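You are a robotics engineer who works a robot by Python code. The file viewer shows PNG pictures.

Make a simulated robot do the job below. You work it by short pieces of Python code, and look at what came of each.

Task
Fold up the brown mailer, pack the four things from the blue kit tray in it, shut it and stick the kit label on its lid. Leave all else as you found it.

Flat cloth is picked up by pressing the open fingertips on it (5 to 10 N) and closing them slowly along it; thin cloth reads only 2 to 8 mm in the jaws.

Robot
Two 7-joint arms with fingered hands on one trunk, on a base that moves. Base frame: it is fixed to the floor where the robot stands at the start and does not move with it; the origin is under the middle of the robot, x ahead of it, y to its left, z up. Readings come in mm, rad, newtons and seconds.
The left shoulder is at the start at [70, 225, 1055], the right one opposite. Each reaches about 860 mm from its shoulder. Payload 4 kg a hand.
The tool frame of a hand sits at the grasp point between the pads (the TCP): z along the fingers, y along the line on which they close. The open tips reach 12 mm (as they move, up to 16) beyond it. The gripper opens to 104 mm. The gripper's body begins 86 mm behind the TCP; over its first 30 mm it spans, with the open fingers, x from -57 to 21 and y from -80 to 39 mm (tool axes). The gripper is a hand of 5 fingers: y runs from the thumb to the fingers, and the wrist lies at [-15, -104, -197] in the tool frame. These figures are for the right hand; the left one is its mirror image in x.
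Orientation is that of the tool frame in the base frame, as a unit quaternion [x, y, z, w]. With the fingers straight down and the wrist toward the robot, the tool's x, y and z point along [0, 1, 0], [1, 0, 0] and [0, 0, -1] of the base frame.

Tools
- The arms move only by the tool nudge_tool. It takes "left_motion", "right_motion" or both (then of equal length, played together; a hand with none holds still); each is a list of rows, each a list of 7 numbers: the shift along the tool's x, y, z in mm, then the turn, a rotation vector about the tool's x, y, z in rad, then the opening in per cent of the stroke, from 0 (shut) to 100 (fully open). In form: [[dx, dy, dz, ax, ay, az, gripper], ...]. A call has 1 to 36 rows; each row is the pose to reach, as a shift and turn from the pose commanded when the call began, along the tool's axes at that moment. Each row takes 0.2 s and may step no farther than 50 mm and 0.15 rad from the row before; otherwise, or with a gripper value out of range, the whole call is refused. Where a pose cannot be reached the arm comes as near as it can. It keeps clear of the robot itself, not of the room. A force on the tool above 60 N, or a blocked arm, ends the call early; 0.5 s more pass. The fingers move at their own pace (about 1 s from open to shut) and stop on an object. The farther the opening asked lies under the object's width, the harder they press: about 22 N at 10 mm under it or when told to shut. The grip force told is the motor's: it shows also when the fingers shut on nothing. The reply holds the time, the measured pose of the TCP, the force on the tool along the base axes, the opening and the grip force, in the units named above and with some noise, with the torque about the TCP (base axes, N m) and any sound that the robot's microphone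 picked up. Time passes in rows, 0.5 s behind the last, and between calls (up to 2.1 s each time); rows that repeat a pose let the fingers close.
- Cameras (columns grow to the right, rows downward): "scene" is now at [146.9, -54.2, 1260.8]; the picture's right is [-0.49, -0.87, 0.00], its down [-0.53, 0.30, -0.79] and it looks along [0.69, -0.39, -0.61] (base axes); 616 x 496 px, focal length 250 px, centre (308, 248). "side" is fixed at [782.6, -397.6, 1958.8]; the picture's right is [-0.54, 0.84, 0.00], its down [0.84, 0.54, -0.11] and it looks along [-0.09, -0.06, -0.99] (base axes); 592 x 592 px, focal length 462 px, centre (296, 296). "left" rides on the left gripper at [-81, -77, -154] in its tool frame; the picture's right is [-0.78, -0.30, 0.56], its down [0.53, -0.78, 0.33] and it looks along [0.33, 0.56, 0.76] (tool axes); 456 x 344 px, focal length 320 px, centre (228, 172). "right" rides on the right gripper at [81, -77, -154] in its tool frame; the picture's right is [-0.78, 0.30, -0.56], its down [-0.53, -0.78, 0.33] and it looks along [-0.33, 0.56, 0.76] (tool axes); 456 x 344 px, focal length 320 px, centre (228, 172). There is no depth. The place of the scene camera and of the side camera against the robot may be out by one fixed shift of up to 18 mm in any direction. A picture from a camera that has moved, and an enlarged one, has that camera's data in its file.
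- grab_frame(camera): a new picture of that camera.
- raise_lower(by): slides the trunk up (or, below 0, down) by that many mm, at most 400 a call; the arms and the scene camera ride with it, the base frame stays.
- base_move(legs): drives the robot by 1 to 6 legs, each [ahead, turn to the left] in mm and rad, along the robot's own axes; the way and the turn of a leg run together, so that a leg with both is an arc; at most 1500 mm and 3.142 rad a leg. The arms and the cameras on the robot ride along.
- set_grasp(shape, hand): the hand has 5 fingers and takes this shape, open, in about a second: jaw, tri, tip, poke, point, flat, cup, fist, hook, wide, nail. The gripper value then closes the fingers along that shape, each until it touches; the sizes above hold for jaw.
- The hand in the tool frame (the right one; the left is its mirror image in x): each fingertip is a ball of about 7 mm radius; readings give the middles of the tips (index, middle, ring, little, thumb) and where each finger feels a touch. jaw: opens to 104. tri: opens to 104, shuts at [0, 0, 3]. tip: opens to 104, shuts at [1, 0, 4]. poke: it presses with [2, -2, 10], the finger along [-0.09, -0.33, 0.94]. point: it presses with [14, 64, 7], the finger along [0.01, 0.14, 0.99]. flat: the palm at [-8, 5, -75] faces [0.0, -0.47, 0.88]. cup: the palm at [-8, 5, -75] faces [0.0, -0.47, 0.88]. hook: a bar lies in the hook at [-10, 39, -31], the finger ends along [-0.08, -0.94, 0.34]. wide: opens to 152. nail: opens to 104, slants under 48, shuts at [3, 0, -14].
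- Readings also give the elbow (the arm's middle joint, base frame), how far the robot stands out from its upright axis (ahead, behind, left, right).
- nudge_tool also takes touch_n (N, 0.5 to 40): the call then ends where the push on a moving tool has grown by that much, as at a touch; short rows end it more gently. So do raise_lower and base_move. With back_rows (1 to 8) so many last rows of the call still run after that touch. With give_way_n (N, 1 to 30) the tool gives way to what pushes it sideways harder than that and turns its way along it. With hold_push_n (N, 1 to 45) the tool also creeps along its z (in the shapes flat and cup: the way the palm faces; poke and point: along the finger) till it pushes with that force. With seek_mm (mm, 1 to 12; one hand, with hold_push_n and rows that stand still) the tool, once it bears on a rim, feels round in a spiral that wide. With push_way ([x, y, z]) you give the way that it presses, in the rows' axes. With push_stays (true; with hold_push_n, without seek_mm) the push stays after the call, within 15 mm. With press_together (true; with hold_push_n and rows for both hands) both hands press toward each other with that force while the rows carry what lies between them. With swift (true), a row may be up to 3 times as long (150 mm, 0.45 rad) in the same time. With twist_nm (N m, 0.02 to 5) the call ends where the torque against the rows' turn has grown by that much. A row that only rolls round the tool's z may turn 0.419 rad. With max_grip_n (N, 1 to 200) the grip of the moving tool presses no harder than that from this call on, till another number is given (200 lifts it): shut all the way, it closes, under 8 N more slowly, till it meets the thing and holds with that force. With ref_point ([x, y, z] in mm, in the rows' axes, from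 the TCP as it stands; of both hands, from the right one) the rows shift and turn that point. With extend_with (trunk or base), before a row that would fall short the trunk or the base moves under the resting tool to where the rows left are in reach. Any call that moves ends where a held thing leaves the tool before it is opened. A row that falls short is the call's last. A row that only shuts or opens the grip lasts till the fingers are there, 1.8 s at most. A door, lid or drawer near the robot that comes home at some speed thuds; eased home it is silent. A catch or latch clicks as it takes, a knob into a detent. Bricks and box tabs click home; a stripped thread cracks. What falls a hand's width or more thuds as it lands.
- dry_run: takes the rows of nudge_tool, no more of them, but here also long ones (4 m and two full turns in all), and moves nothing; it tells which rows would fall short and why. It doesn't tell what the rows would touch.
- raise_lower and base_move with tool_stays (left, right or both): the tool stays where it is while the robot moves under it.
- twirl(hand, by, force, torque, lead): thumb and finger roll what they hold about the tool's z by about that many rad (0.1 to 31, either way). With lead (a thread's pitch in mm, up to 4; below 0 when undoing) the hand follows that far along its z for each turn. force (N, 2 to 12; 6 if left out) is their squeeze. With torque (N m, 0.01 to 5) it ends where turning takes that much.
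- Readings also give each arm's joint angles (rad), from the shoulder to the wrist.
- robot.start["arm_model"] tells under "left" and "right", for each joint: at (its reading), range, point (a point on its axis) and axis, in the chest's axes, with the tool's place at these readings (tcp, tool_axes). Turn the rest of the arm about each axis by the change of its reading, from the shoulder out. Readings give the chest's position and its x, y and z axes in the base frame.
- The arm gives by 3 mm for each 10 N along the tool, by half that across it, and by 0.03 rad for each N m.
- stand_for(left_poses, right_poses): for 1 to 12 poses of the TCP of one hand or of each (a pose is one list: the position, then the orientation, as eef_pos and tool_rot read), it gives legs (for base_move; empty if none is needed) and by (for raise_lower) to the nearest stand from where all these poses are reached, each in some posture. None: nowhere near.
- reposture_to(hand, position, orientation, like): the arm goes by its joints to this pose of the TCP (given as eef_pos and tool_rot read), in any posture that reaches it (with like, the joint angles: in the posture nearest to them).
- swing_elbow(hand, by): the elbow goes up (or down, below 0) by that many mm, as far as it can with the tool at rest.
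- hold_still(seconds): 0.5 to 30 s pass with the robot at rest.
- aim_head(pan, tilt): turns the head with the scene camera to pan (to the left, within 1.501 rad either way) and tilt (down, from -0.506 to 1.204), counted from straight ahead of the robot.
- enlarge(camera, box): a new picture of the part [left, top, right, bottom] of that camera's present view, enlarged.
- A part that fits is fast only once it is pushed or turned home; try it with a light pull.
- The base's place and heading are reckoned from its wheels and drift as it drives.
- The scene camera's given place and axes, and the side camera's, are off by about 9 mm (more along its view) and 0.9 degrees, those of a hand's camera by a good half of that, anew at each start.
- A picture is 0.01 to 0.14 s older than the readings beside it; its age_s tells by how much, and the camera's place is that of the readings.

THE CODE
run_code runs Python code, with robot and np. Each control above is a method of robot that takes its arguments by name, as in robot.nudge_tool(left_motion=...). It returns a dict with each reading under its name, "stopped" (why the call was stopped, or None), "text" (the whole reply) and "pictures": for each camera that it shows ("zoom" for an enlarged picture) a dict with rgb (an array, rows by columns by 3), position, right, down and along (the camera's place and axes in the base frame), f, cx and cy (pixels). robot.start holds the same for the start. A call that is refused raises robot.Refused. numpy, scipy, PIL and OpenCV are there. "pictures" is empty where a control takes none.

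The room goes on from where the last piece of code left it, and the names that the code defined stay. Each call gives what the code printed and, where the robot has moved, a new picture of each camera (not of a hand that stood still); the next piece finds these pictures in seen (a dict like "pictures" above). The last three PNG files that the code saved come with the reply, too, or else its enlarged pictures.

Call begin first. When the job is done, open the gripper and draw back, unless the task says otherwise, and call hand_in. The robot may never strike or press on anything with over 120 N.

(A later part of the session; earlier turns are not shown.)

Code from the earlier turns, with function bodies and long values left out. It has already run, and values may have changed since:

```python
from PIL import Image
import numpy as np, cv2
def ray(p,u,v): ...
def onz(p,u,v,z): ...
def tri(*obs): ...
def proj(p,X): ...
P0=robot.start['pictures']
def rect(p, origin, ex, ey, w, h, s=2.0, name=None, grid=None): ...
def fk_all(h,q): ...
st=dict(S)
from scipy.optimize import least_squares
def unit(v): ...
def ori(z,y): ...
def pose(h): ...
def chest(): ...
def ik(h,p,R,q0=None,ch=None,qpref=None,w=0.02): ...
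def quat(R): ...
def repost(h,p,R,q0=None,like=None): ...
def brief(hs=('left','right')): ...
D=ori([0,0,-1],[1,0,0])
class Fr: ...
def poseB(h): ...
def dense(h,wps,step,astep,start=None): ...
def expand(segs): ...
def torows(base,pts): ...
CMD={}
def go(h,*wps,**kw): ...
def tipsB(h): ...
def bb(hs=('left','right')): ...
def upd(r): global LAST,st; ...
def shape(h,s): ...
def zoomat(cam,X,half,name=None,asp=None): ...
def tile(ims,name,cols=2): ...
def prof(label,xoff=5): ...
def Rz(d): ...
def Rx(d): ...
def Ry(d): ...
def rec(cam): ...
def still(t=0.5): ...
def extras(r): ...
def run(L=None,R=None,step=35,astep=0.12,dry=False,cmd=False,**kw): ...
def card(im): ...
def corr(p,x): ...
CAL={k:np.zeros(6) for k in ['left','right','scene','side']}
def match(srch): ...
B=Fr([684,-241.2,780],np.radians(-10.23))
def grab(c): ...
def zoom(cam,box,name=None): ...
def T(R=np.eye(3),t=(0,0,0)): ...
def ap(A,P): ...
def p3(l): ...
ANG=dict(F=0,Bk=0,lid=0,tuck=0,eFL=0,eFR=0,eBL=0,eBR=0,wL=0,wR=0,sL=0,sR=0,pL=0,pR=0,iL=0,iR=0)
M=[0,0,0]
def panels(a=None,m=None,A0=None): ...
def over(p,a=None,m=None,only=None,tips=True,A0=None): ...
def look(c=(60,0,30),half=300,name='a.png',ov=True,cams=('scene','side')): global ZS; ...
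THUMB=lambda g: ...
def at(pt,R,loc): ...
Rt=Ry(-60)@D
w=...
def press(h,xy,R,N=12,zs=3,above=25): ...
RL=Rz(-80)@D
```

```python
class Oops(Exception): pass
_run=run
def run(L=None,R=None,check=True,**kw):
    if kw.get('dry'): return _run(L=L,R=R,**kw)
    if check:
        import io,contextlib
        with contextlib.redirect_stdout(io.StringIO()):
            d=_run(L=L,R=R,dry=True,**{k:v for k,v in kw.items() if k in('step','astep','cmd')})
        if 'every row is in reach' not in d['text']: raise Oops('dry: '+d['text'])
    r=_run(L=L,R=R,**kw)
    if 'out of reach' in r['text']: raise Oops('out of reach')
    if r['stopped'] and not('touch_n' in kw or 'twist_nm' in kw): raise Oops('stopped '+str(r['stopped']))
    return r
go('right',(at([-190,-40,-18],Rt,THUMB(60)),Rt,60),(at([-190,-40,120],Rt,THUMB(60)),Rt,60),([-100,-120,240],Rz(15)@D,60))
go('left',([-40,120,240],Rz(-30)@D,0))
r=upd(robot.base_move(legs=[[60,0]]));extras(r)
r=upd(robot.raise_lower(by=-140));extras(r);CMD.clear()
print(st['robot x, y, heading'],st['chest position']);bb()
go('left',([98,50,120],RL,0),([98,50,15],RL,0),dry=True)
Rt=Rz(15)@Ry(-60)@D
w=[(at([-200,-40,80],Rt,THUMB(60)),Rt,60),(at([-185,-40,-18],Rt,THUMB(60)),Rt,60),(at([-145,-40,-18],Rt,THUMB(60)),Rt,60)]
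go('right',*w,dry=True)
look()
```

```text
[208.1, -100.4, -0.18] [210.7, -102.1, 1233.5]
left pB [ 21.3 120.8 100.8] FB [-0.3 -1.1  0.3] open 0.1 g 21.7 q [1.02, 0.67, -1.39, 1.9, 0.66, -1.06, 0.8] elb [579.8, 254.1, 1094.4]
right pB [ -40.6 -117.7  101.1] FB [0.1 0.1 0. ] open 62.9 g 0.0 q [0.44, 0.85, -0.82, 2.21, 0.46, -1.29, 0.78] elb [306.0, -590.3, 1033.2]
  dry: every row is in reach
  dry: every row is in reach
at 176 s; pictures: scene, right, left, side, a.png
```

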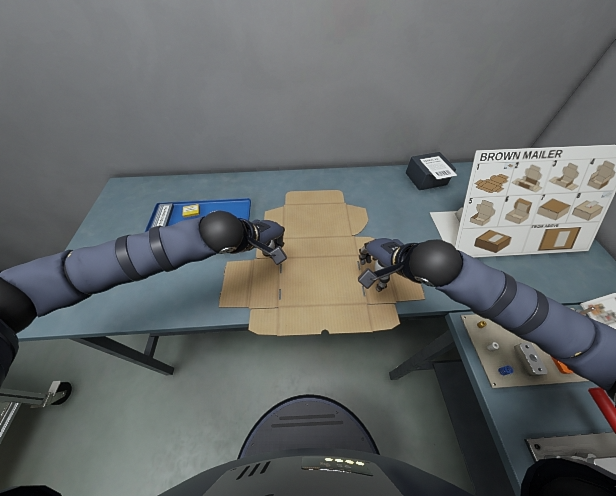

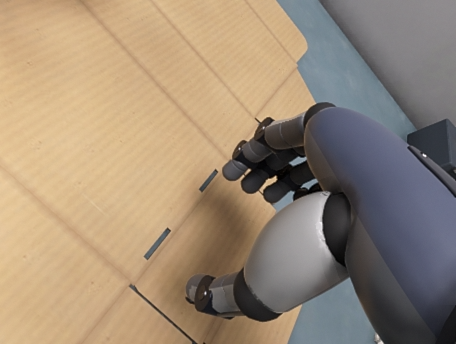

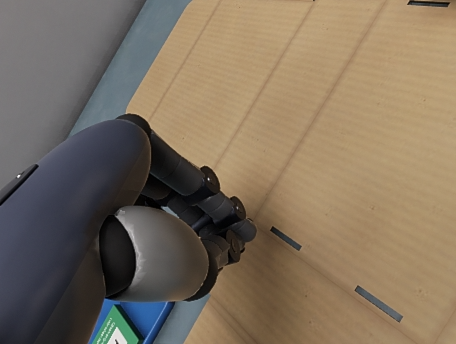

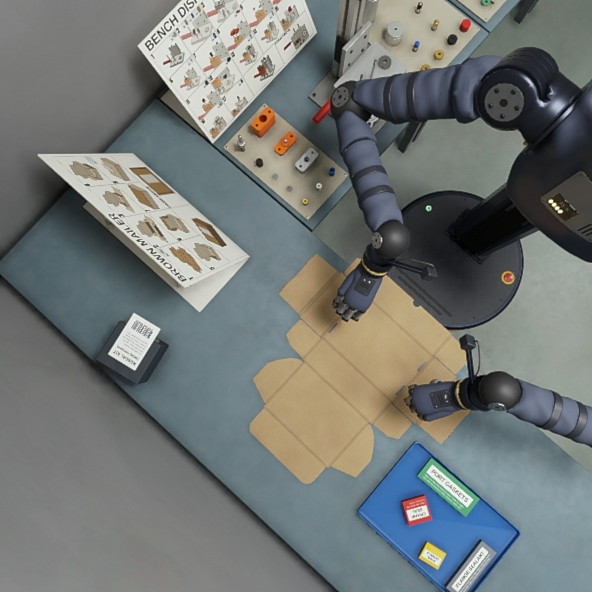

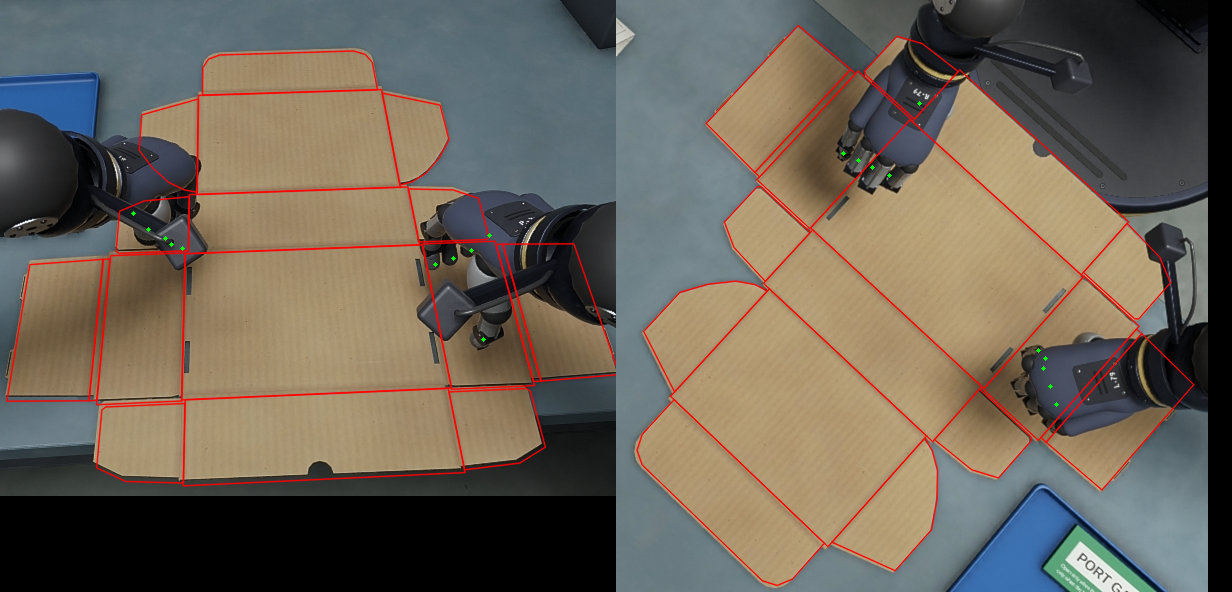

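```python
r=upd(robot.raise_lower(by=70));CMD.clear()
go('right',([40,-60,200],Rz(15)@D,60));bb('right')
upd(robot.aim_head(pan=-1.3,tilt=0.9));still()
a1=grab('scene');a2=zoom('side',[290,0,450,160])
a1=zoom('scene',[160,100,500,374])
tile([a1,a2],'a.png')
upd(robot.aim_head(pan=-0.05,tilt=0.95))
```

```text
right pB [ 40.3 -58.6 199.6] FB [ 0.8  0.7 -1.3] open 62.9 g 0.0 q [0.68, 0.58, -0.85, 1.96, 0.51, -1.41, 0.69] elb [394.4, -536.0, 1087.4]
at 183 s; pictures: scene, right, left, side, a.png
```

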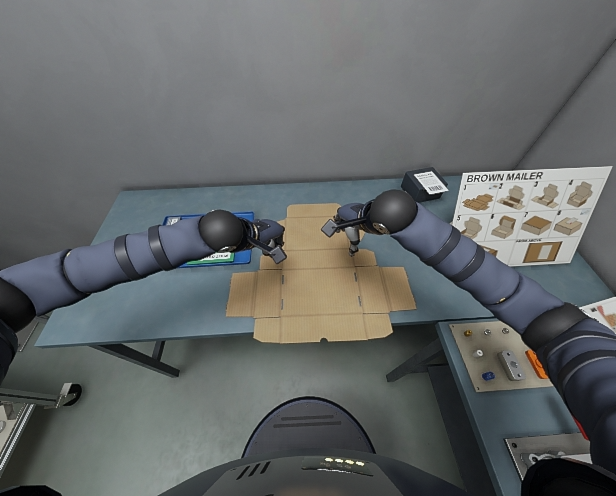

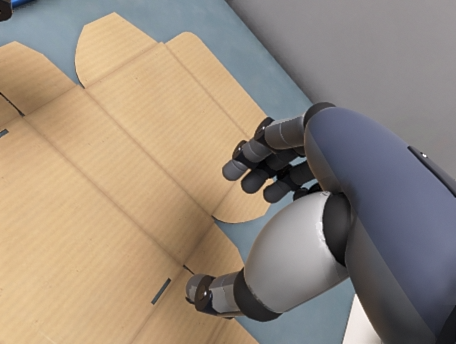

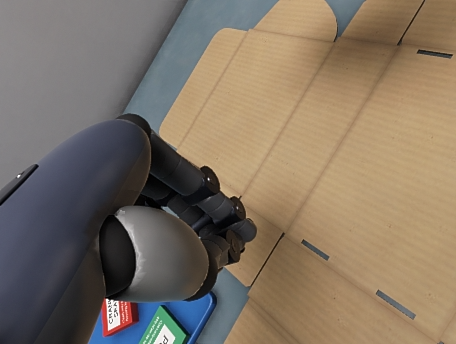

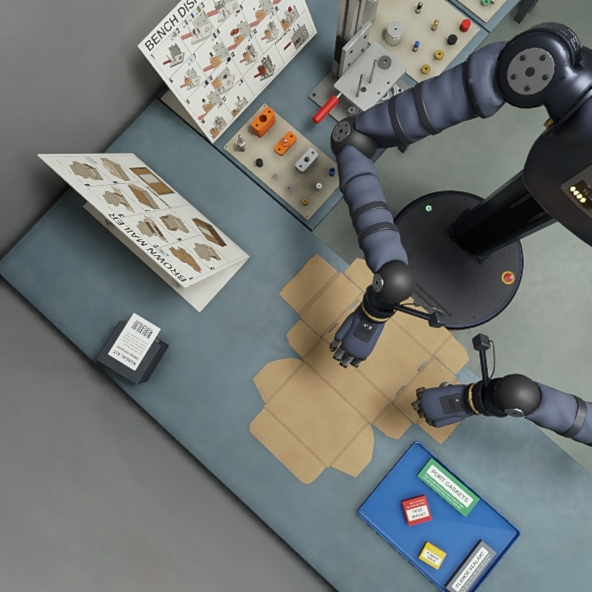

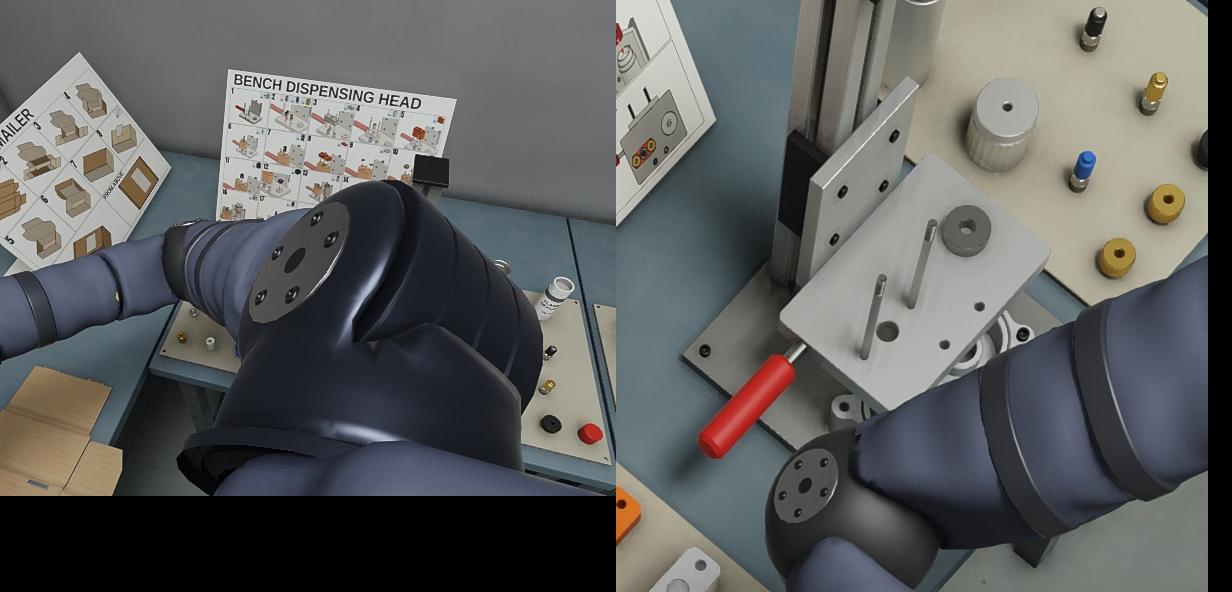

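```python
s0=corr(P0['scene'],CAL['scene']);d0=corr(P0['side'],CAL['side'])
Image.fromarray(P0['scene']['rgb'][250:400,480:616]).resize((816,900),Image.BICUBIC).save('a.png')
print('handle',tri((s0,514,276),(a2,97,445)))
print('pin1',tri((s0,590,279),(a2,265,277)))
for z in (900,950,1000): print(z,onz(a2,265,277,z),onz(a2,316,221,z),onz(a2,285,420,z))
```

```text
handle (array([ 294. , -677.4,  860.1]), [0.2, 0.2])
pin1 (array([ 192.4, -622.9,  964.1]), [0.3, 0.3])
900 [ 153.6 -636.7  900. ] [ 101.8 -628.9  900. ] [ 231.2 -573.2  900. ]
950 [ 183.7 -626.   950. ] [ 134.3 -618.7  950. ] [ 257.6 -565.6  950. ]
1000 [ 213.8 -615.4 1000. ] [ 166.9 -608.4 1000. ] [ 284.1 -557.9 1000. ]
at 183 s; pictures: a.png
```

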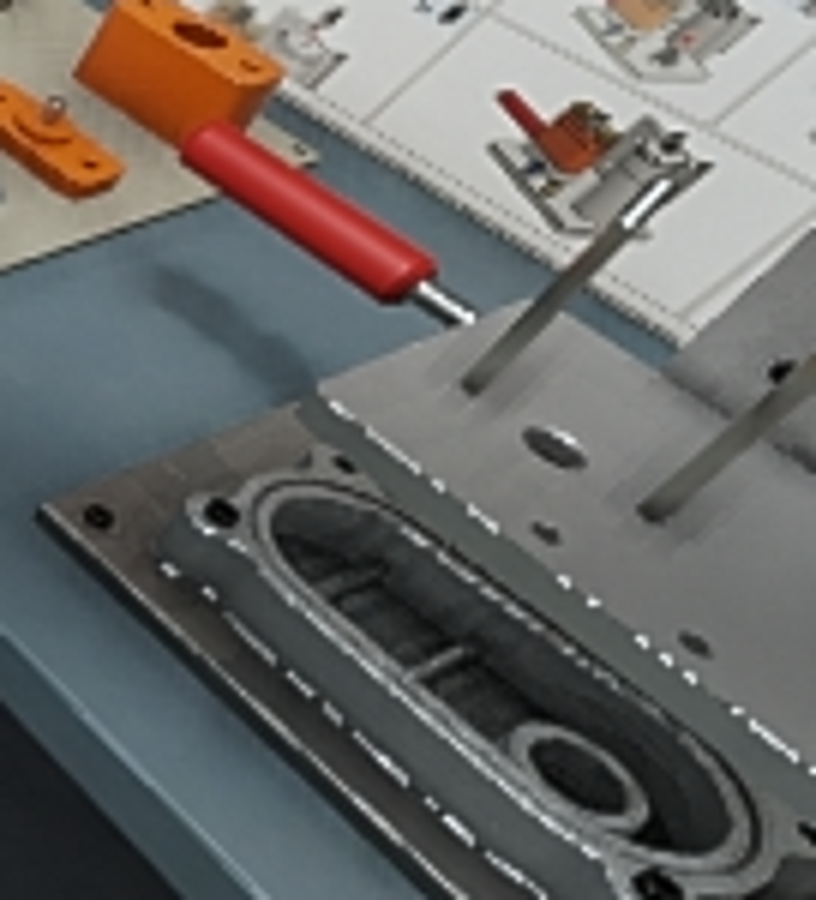

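```python
RL=Rz(-70)@D
go('left',([98,50,120],RL,0),([98,50,15],RL,0),dry=True)
w=[([-120,-50,170],Rz(15)@Ry(-30)@D,60),(at([-190,-40,60],Rt,THUMB(60)),Rt,60),(at([-180,-40,-18],Rt,THUMB(60)),Rt,60),(at([-145,-40,-18],Rt,THUMB(60)),Rt,60)]
go('right',*w);bb('right')
go('left',([98,50,120],RL,0))
press('left',(98,50),RL)
look()
```

```text
dry: every row is in reach
right pB [-126.5  -35.1   17.9] FB [ 0.6 -0.1  0.2] open 62.9 g 0.1 q [-0.11, 0.52, -1.14, 1.45, -2.0, -1.11, 2.39] elb [192.3, -477.2, 1007.9]
  >> stopped in row 6 (left hand): the force on the tool changed by as much as was asked; the commanded pose now lies on the row's line, as far along as the tool got
left pB [100.3  48.8  13.1] FB [-0.2  1.2 13. ] open 0.1 g 22.3 q [0.95, 0.18, -1.39, 0.82, 1.58, -0.69, -0.85] elb [590.8, 99.5, 1111.2]
at 193 s; pictures: scene, right, left, side, a.png
```

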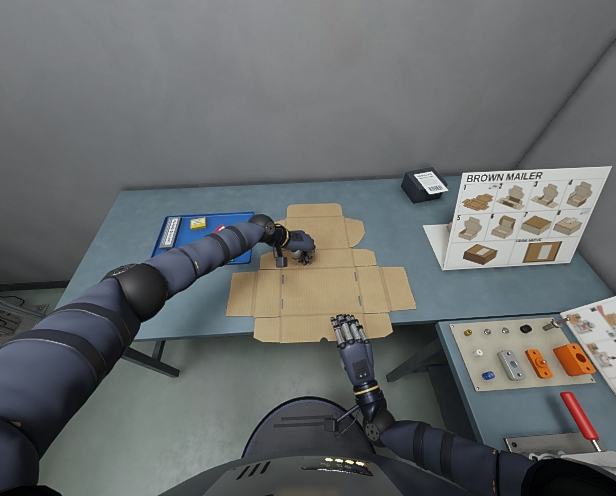

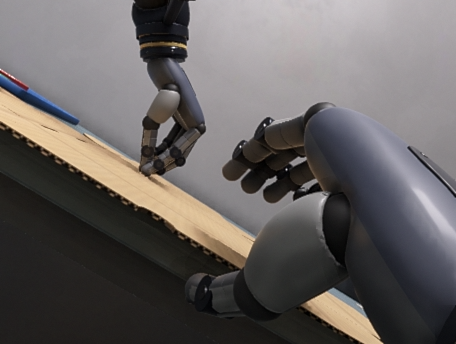

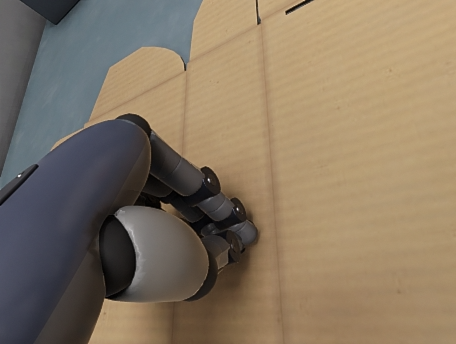

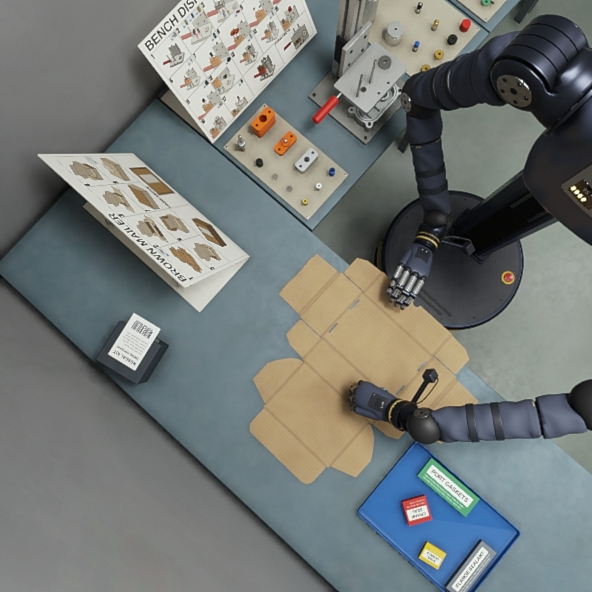

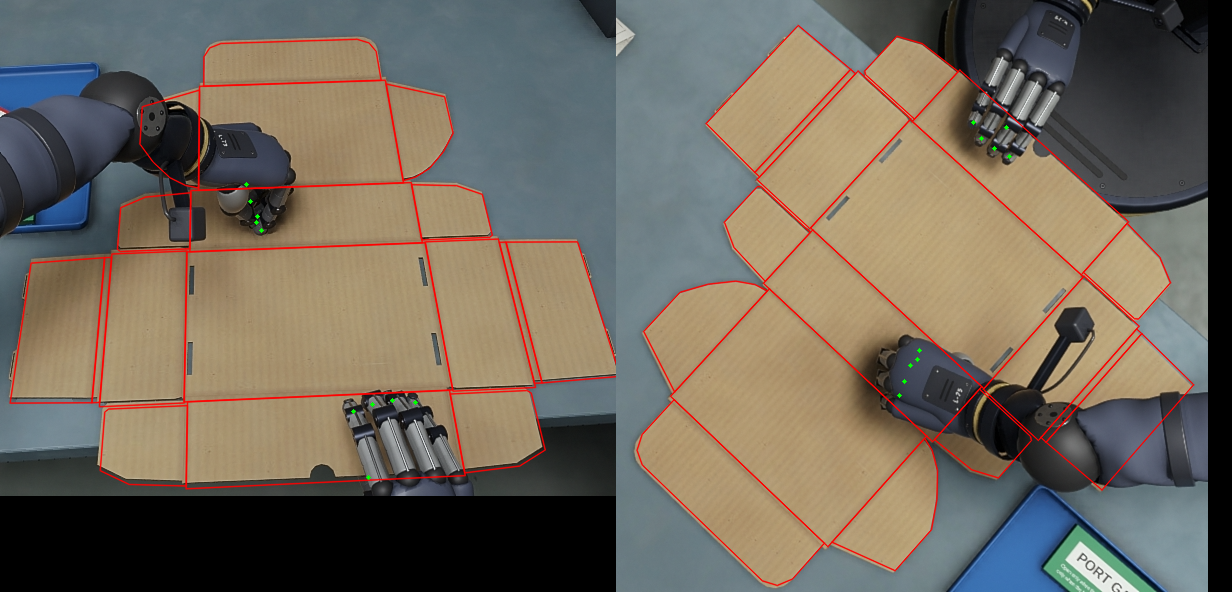

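```python
M=[4,0,0]
def arcB(a,r=219,off=-8):
    Rr=Ry(a);p=np.array([82,-40,1.5])+Rr@np.array([-r,0,off]);Rq=Rz(15)@Ry(-60+a*0.8)@D
    return (at(p,Rq,THUMB(60)),Rq,60)
def mf(h,t=1):
    still(t);return B.R.T@np.array(st[h+'_mean force'])
print(mf('right',2))
a0=0
for a in [3,8,15,25,35,45]:
    go('right',*[arcB(x) for x in np.linspace(a0,a,4)[1:]],step=10);a0=a
    F=mf('right',2);print(a,np.round(F,2).tolist(),'normal',round(F@Ry(a)@[0,0,-1],2),tipsB('right')[4],poseB('left')[0])
look(ov=False)
```

```text
[0.1 0.1 0.2]
3 [-1.09, 0.04, -0.49] normal 0.55 [-135.   -40.3    6.8] [100.4  48.8  13.1]
8 [-0.04, -0.3, -0.82] normal 0.82 [-135.5  -41.2   22.5] [100.5  48.8  13.2]
15 [-0.47, -0.67, -1.17] normal 1.25 [-129.6  -39.6   50.7] [100.6  48.7  13.3]
25 [-0.18, 0.15, -1.53] normal 1.46 [-121.6  -39.5   85.4] [100.7  48.8  13.4]
35 [-1.13, -0.43, -0.81] normal 1.31 [-102.1  -39.1  120.2] [100.8  48.7  13.5]
45 [-0.79, -0.0, -1.14] normal 1.37 [-77.  -40.1 151.3] [100.9  48.6  13.5]
at 216 s; pictures: scene, right, side, a.png
```

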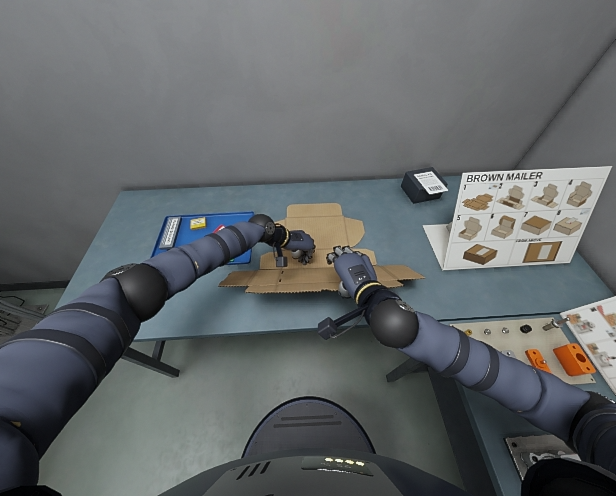

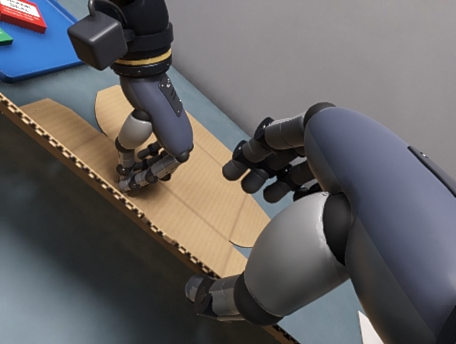

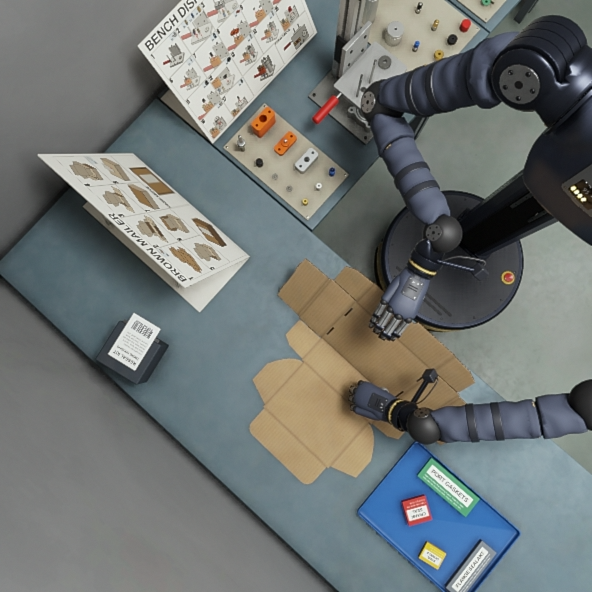

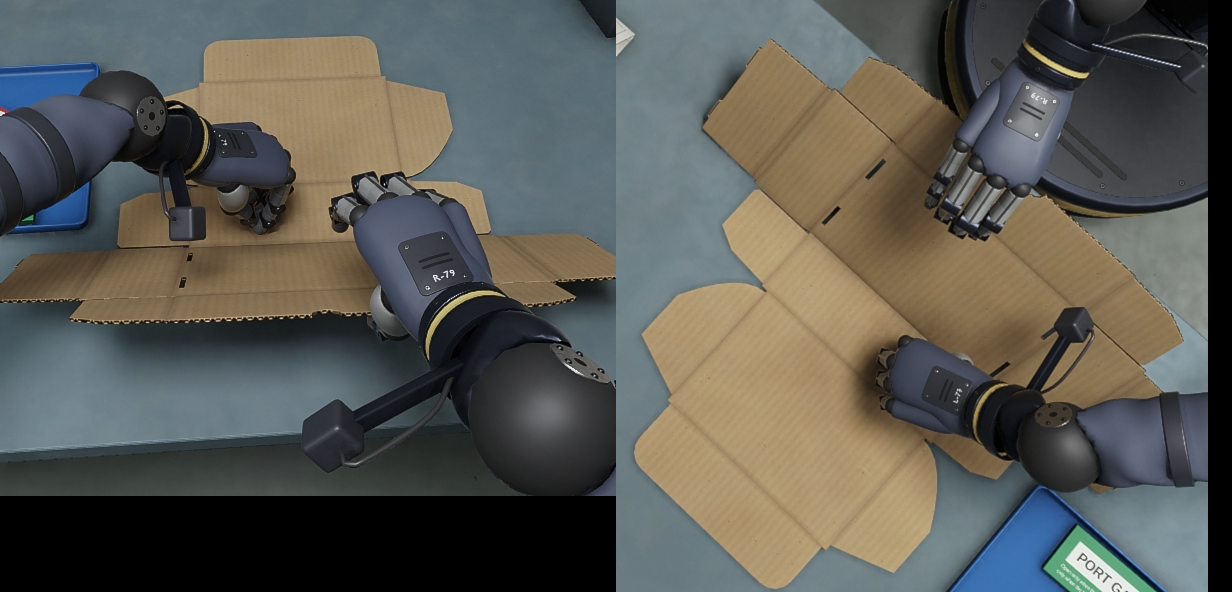

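```python
def fitang(keys,obsl,x0=None,a=None,m=None,freeM=False):
    # obsl: (picture,panel,vertex index or local xy,u,v)
    a=dict(a or {});m=list(M if m is None else m)
    def f(x):
        aa={**a,**dict(zip(keys,x))};mm=x[len(keys):] if freeM else m
        P=panels(aa,mm);out=[]
        for p,k,i,u,v in obsl:
            A,V=P[k];X=ap(A,V[i] if np.isscalar(i) else [i[0],i[1],0]);out+=list(proj(p,B.w(X))-[u,v])
        return out
    x0=[{**ANG,**a}[k] for k in keys] if x0 is None else x0
    s=least_squares(f,list(x0)+(m if freeM else []));print(dict(zip(keys,np.round(s.x,1).tolist())),s.x[len(keys):],'res',np.array(s.fun));return s.x
def A0back(a): return T(t=(M[0]+78,0,1.5))@T(Ry(a))@T(t=(-78,0,0))
go('right',*[arcB(x) for x in np.linspace(45,54,3)[1:]],step=10);print(mf('right',2))
a0=54
for a in [45,38,30,20,10]:
    go('right',*[arcB(x) for x in np.linspace(a0,a,3)[1:]],step=10);a0=a
    F=mf('right',2);print(a,np.round(F,2).tolist(),'normal',round(F@Ry(a)@[0,0,-1],2))
look(ov=False)
tile([over(z,dict(Bk=30),A0=A0back(30)) for z in ZS.values()],'a.png')
```

```text
[-0.9 -0.  -1. ]
45 [-0.41, -0.04, -0.34] normal 0.53
38 [-0.56, 0.1, -0.44] normal 0.69
30 [-0.02, 0.02, -0.17] normal 0.16
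20 [-0.12, -0.08, -0.2] normal 0.23
10 [-0.04, -0.03, 0.08] normal -0.07
at 235 s; pictures: scene, right, side, a.png
```

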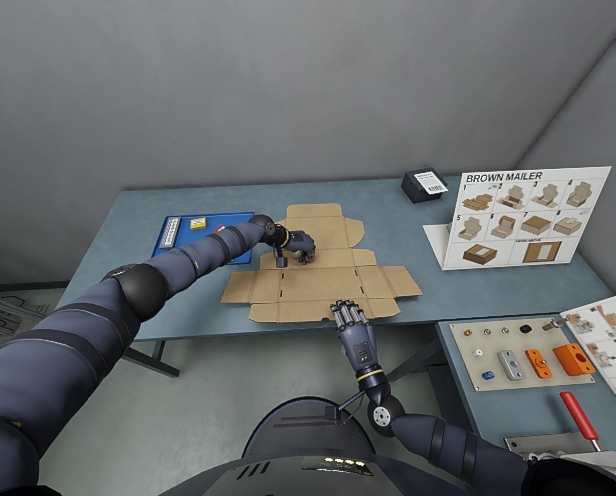

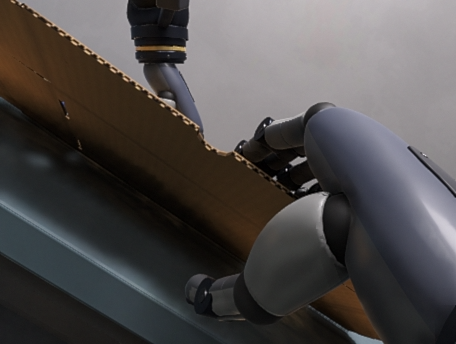

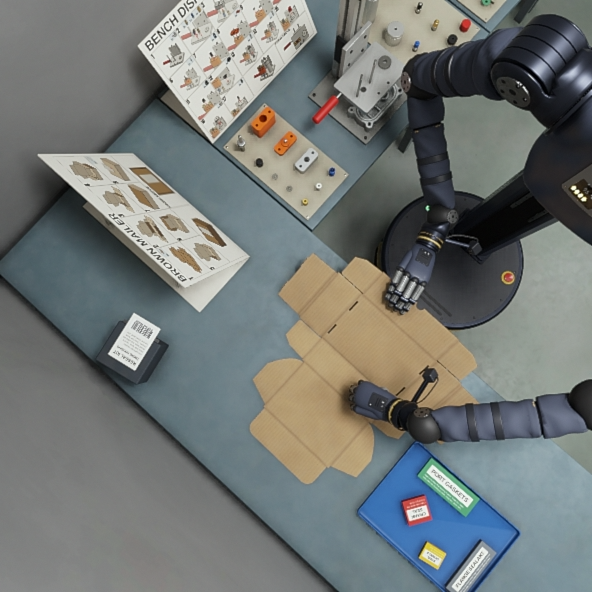

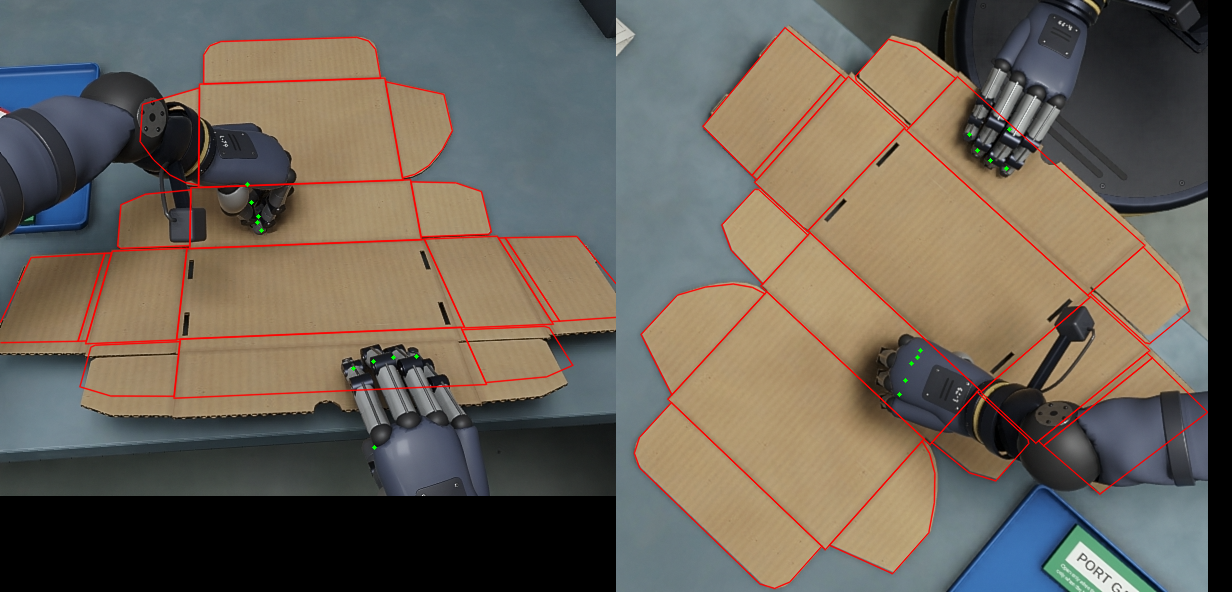

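```python
go('right',arcB(20),arcB(20,r=275),([-130,-90,220],Rz(15)@Ry(-20)@D,60),([-60,-150,220],Rz(15)@D,100))
go('left',([100,50,60],RL,0),step=8)
go('left',([60,120,220],Rz(-40)@D,0))
look(ov=False)
```

```text
Traceback (most recent call last):
  File "code28", line 2, in <module>
    go('right',arcB(20),arcB(20,r=275),([-130,-90,220],Rz(15)@Ry(-20)@D,60),([-60,-150,220],Rz(15)@D,100))
    ~~^^^^^^^^^^^^^^^^^^^^^^^^^^^^^^^^^^^^^^^^^^^^^^^^^^^^^^^^^^^^^^^^^^^^^^^^^^^^^^^^^^^^^^^^^^^^^^^^^^^^
  File "code12", line 53, in go
    def go(h,*wps,**kw): return run(**{('L' if h=='left' else 'R'):list(wps)},**kw)
                                ~~~^^^^^^^^^^^^^^^^^^^^^^^^^^^^^^^^^^^^^^^^^^^^^^^^
  File "code22", line 10, in run
    if 'every row is in reach' not in d['text']: raise Oops('dry: '+d['text'])
                                                 ^^^^^^^^^^^^^^^^^^^^^^^^^^^^^
Oops: dry: right hand would fall short: row 7, 8, 9, 10, 11 (row 7: joint 4 at its end (1 is at the shoulder); short by 8.0 mm and 0.035 rad; another posture of the arm reaches the last pose; with extend_with the robot looks for a place from which the rows are in reach)
right fingertips at the last pose, as now bent (base frame): [[635.0, -369.0, 996.0], [637.0, -386.0, 996.0], [639.0, -402.0, 1000.0], [642.0, -418.0, 1012.0], [559.0, -382.0, 997.0]]
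at 235 s; pictures: scene, side
```

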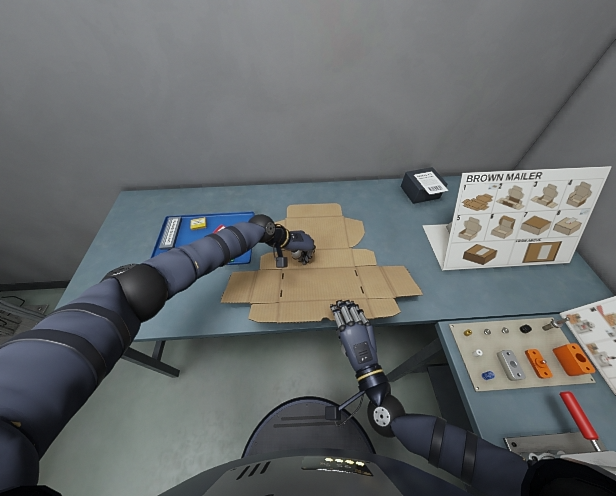

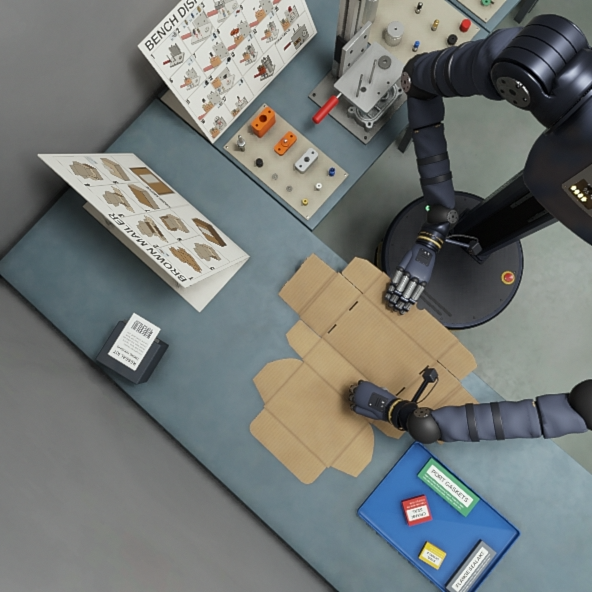

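```python
Rq=Rz(15)@Ry(-25)@D
go('right',arcB(22),arcB(22,r=247),(at([-150,-45,130],Rq,THUMB(60)),Rq,60),([-40,-130,200],Rz(15)@D,100))
go('left',([100,50,60],RL,0),step=8)
go('left',([60,120,220],Rz(-40)@D,0))
look(ov=False)
```

```text
at 243 s; pictures: scene, right, left, side, a.png
```

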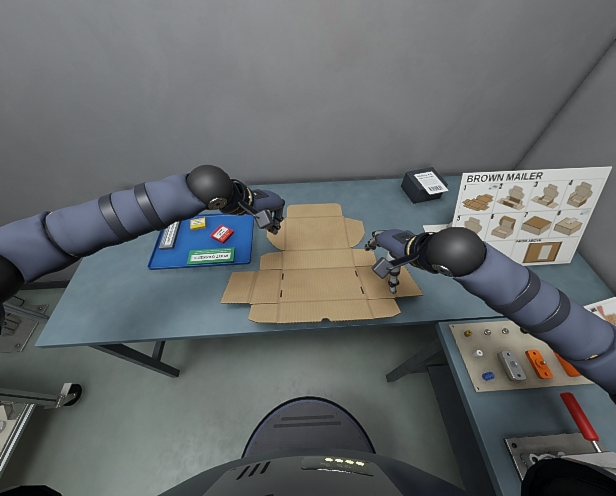

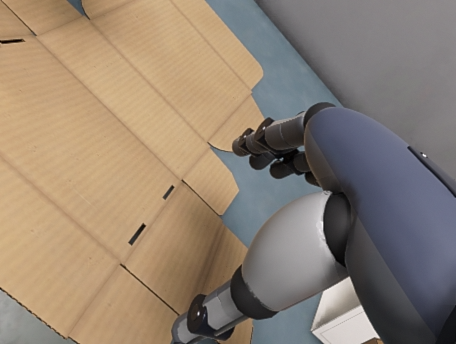

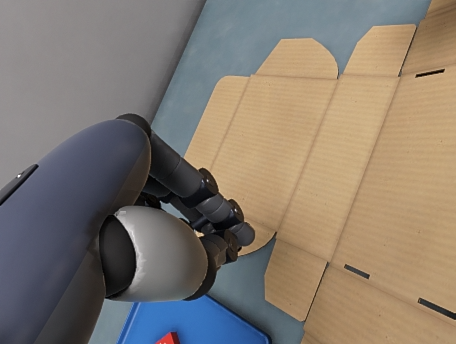

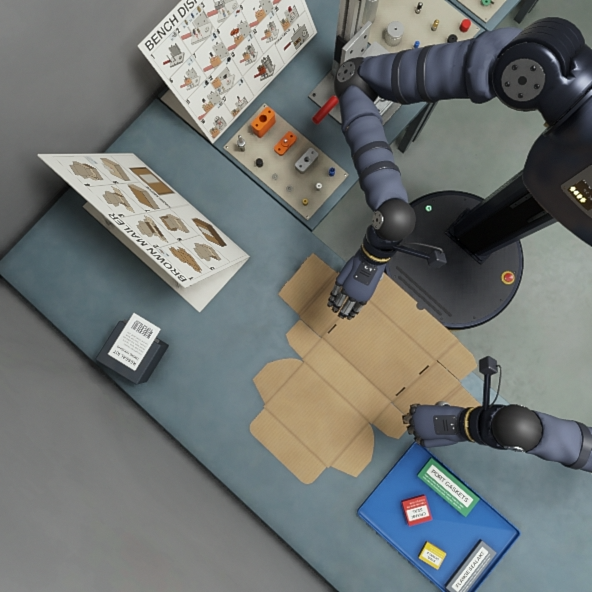

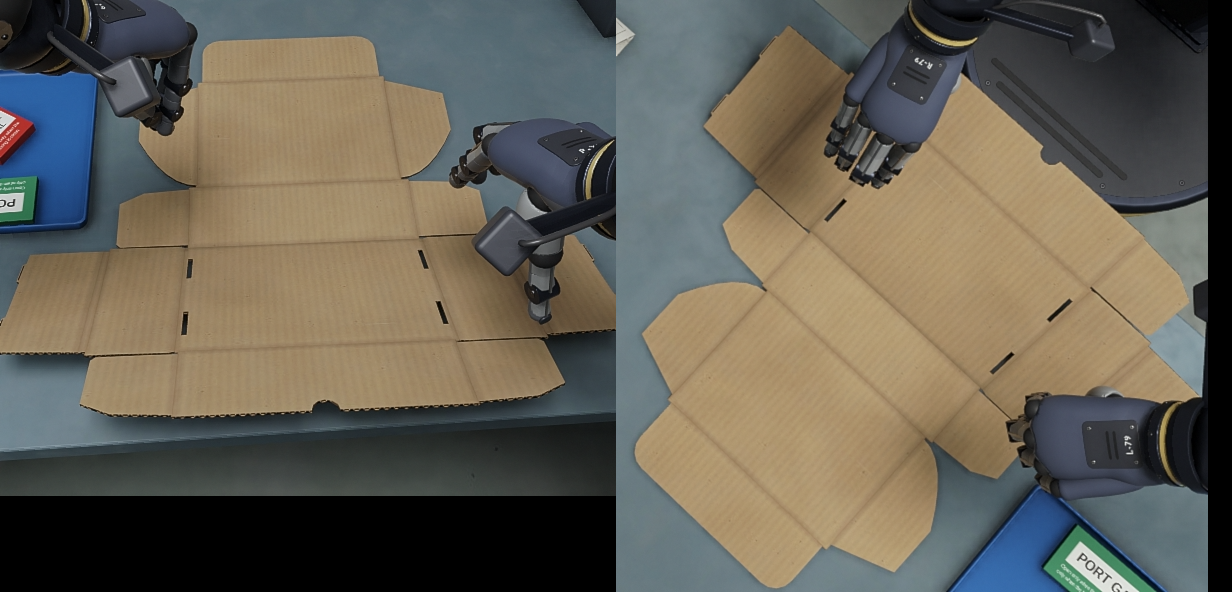

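```python
M=[5,0,0]
RL=Rz(-20)@D
go('right',([0,-200,230],Rz(10)@D,100))
def pb(a,off): return np.array([83,50,1.5])+Ry(a)@np.array([-130,0,1.5])+[0,0,off]
go('left',(pb(24,100),RL,0),(pb(24,25),RL,0))
go('left',*[(pb(a,11.5),RL,0) for a in (24,18,12,6,3)],step=7)
press('left',(-47,50),RL,N=18,above=15)
ANG['Bk']=24
look()
```

```text
>> stopped in row 3 (left hand): the force on the tool changed by as much as was asked; the commanded pose now lies on the row's line, as far along as the tool got
left pB [-45.5  47.5  13. ] FB [-1.6  2.1 18. ] open 0.1 g 21.9 q [0.76, 0.4, -1.6, 1.68, 0.13, -1.08, 1.28] elb [545.1, 175.5, 1072.3]
at 255 s; pictures: scene, right, left, side, a.png
```

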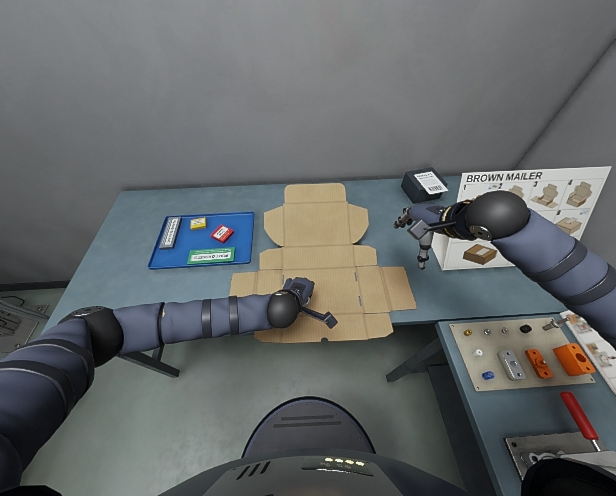

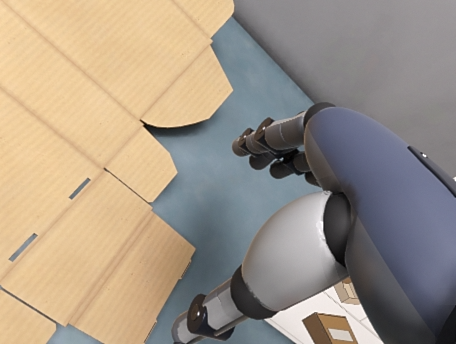

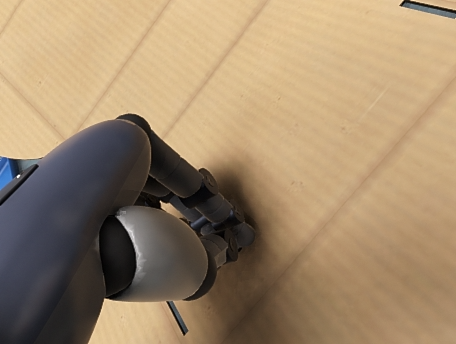

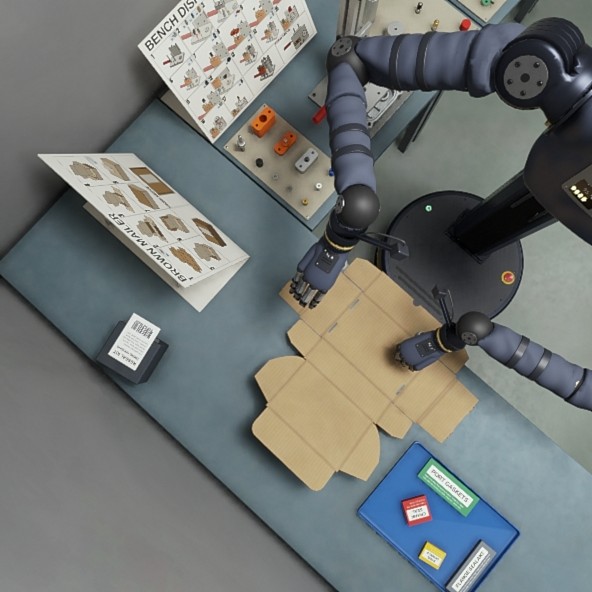

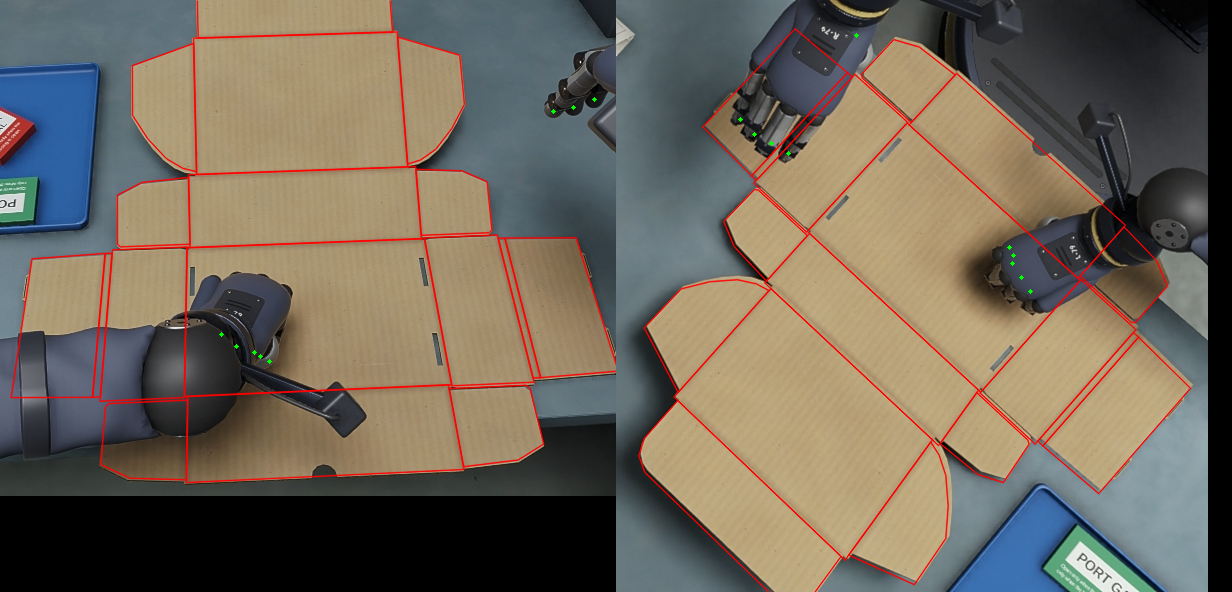

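```python
INDEX=lambda g:np.array([6,7+.52*g,3.5])
def arcW(psi,g=70,r=210,Y=-137):
    d=np.array([np.cos(np.radians(psi)),0,np.sin(np.radians(psi))]);n=np.array([d[2],0,-d[0]])
    e=np.array([83,Y,1.5])+r*d
    p=e+([8.5,0,-17] if psi<90 else -17*d+8.5*n)
    return (at(p,D,INDEX(g)),D,g)
p0=arcW(22)[0]
go('right',(p0+[12,0,70],D,70),(p0+[12,0,0],D,70));bb('right')
go('right',*[arcW(a) for a in (22,26,32,38,45)],step=12);print(mf('right'),tipsB('right')[0]);bb()
ANG['Bk']=38
look(c=(100,0,80),ov=False)
```

```text
right pB [ 254.6 -144.4   66.1] FB [ 0.  -0.1 -0.8] open 72.0 g 0.2 q [0.96, 0.16, -0.73, 0.52, 0.49, -0.73, 0.3] elb [504.4, -418.5, 1123.6]
[ 1.7 -0.   0.6] [ 240.6 -137.   132.7]
left pB [-45.3  47.3  12.9] FB [-2.1  2.3 17.7] open 0.1 g 21.8 q [0.76, 0.4, -1.6, 1.68, 0.13, -1.08, 1.27] elb [548.0, 177.6, 1074.2]
right pB [ 197.6 -142.5  136.6] FB [2.  0.6 1.1] open 73.1 g 0.2 q [0.8, 0.4, -0.74, 1.22, 0.45, -1.1, 0.53] elb [445.9, -491.1, 1097.7]
    right_touch [[7.7, 40.9, -4.7], None, None, None, None]
at 263 s; pictures: scene, right, side, a.png
```

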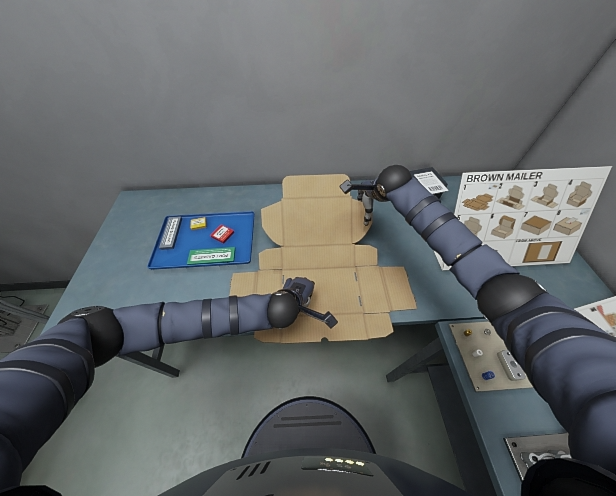

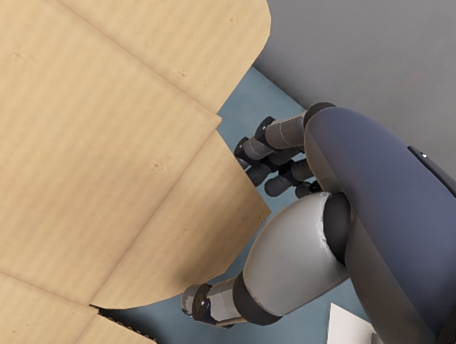

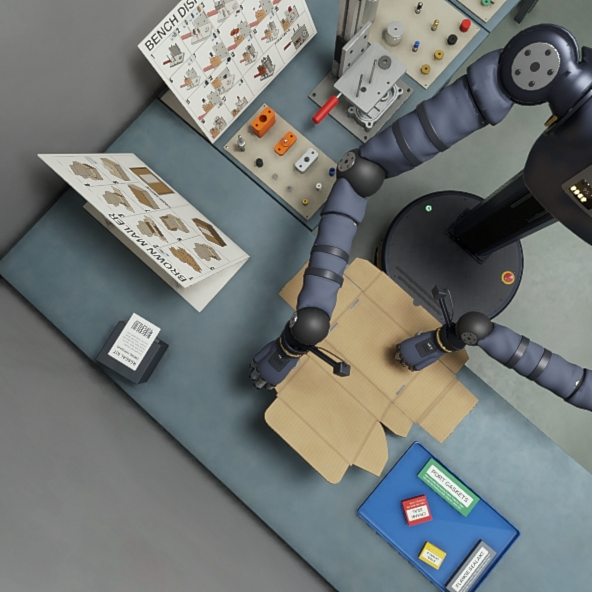

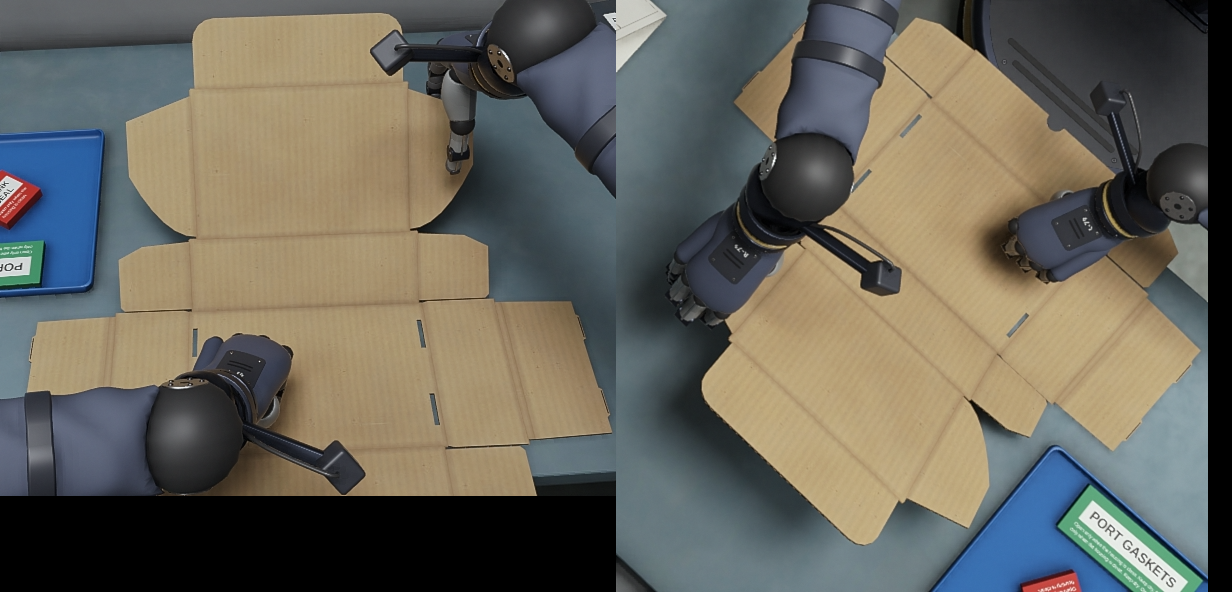

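```python
go('right',*[arcW(a,r=r_) for a,r_ in ((50,206),(57,202),(65,200),(75,200),(85,200))],step=12);print(mf('right'),st.get('right_touch'))
go('right',*[arcW(a,r=200) for a in (92,100,108,115)],step=12);print(mf('right'),st.get('right_touch'));bb()
ANG.update(Bk=102,lid=14)
look(c=(40,0,130),half=300)
```

```text
[ 1.4 -0.4  0.2] [[6.7, 36.3, 4.3], None, None, None, None]
[ 1.2 -0.3 -0.1] [[6.5, 37.5, 7.5], None, None, None, None]
left pB [-45.2  47.2  12.9] FB [-1.7  2.2 18.4] open 0.1 g 21.4 q [0.76, 0.39, -1.6, 1.68, 0.13, -1.08, 1.28] elb [547.8, 175.4, 1070.8]
right pB [ -31.3 -142.1  176. ] FB [ 1.1 -0.3 -1.1] open 72.7 g 0.1 q [0.36, 0.78, -0.69, 2.21, 0.35, -1.46, 0.91] elb [298.8, -573.8, 1076.3]
    right_touch [[6.5, 37.5, 7.5], None, None, None, None]
at 272 s; pictures: scene, right, side, a.png
```

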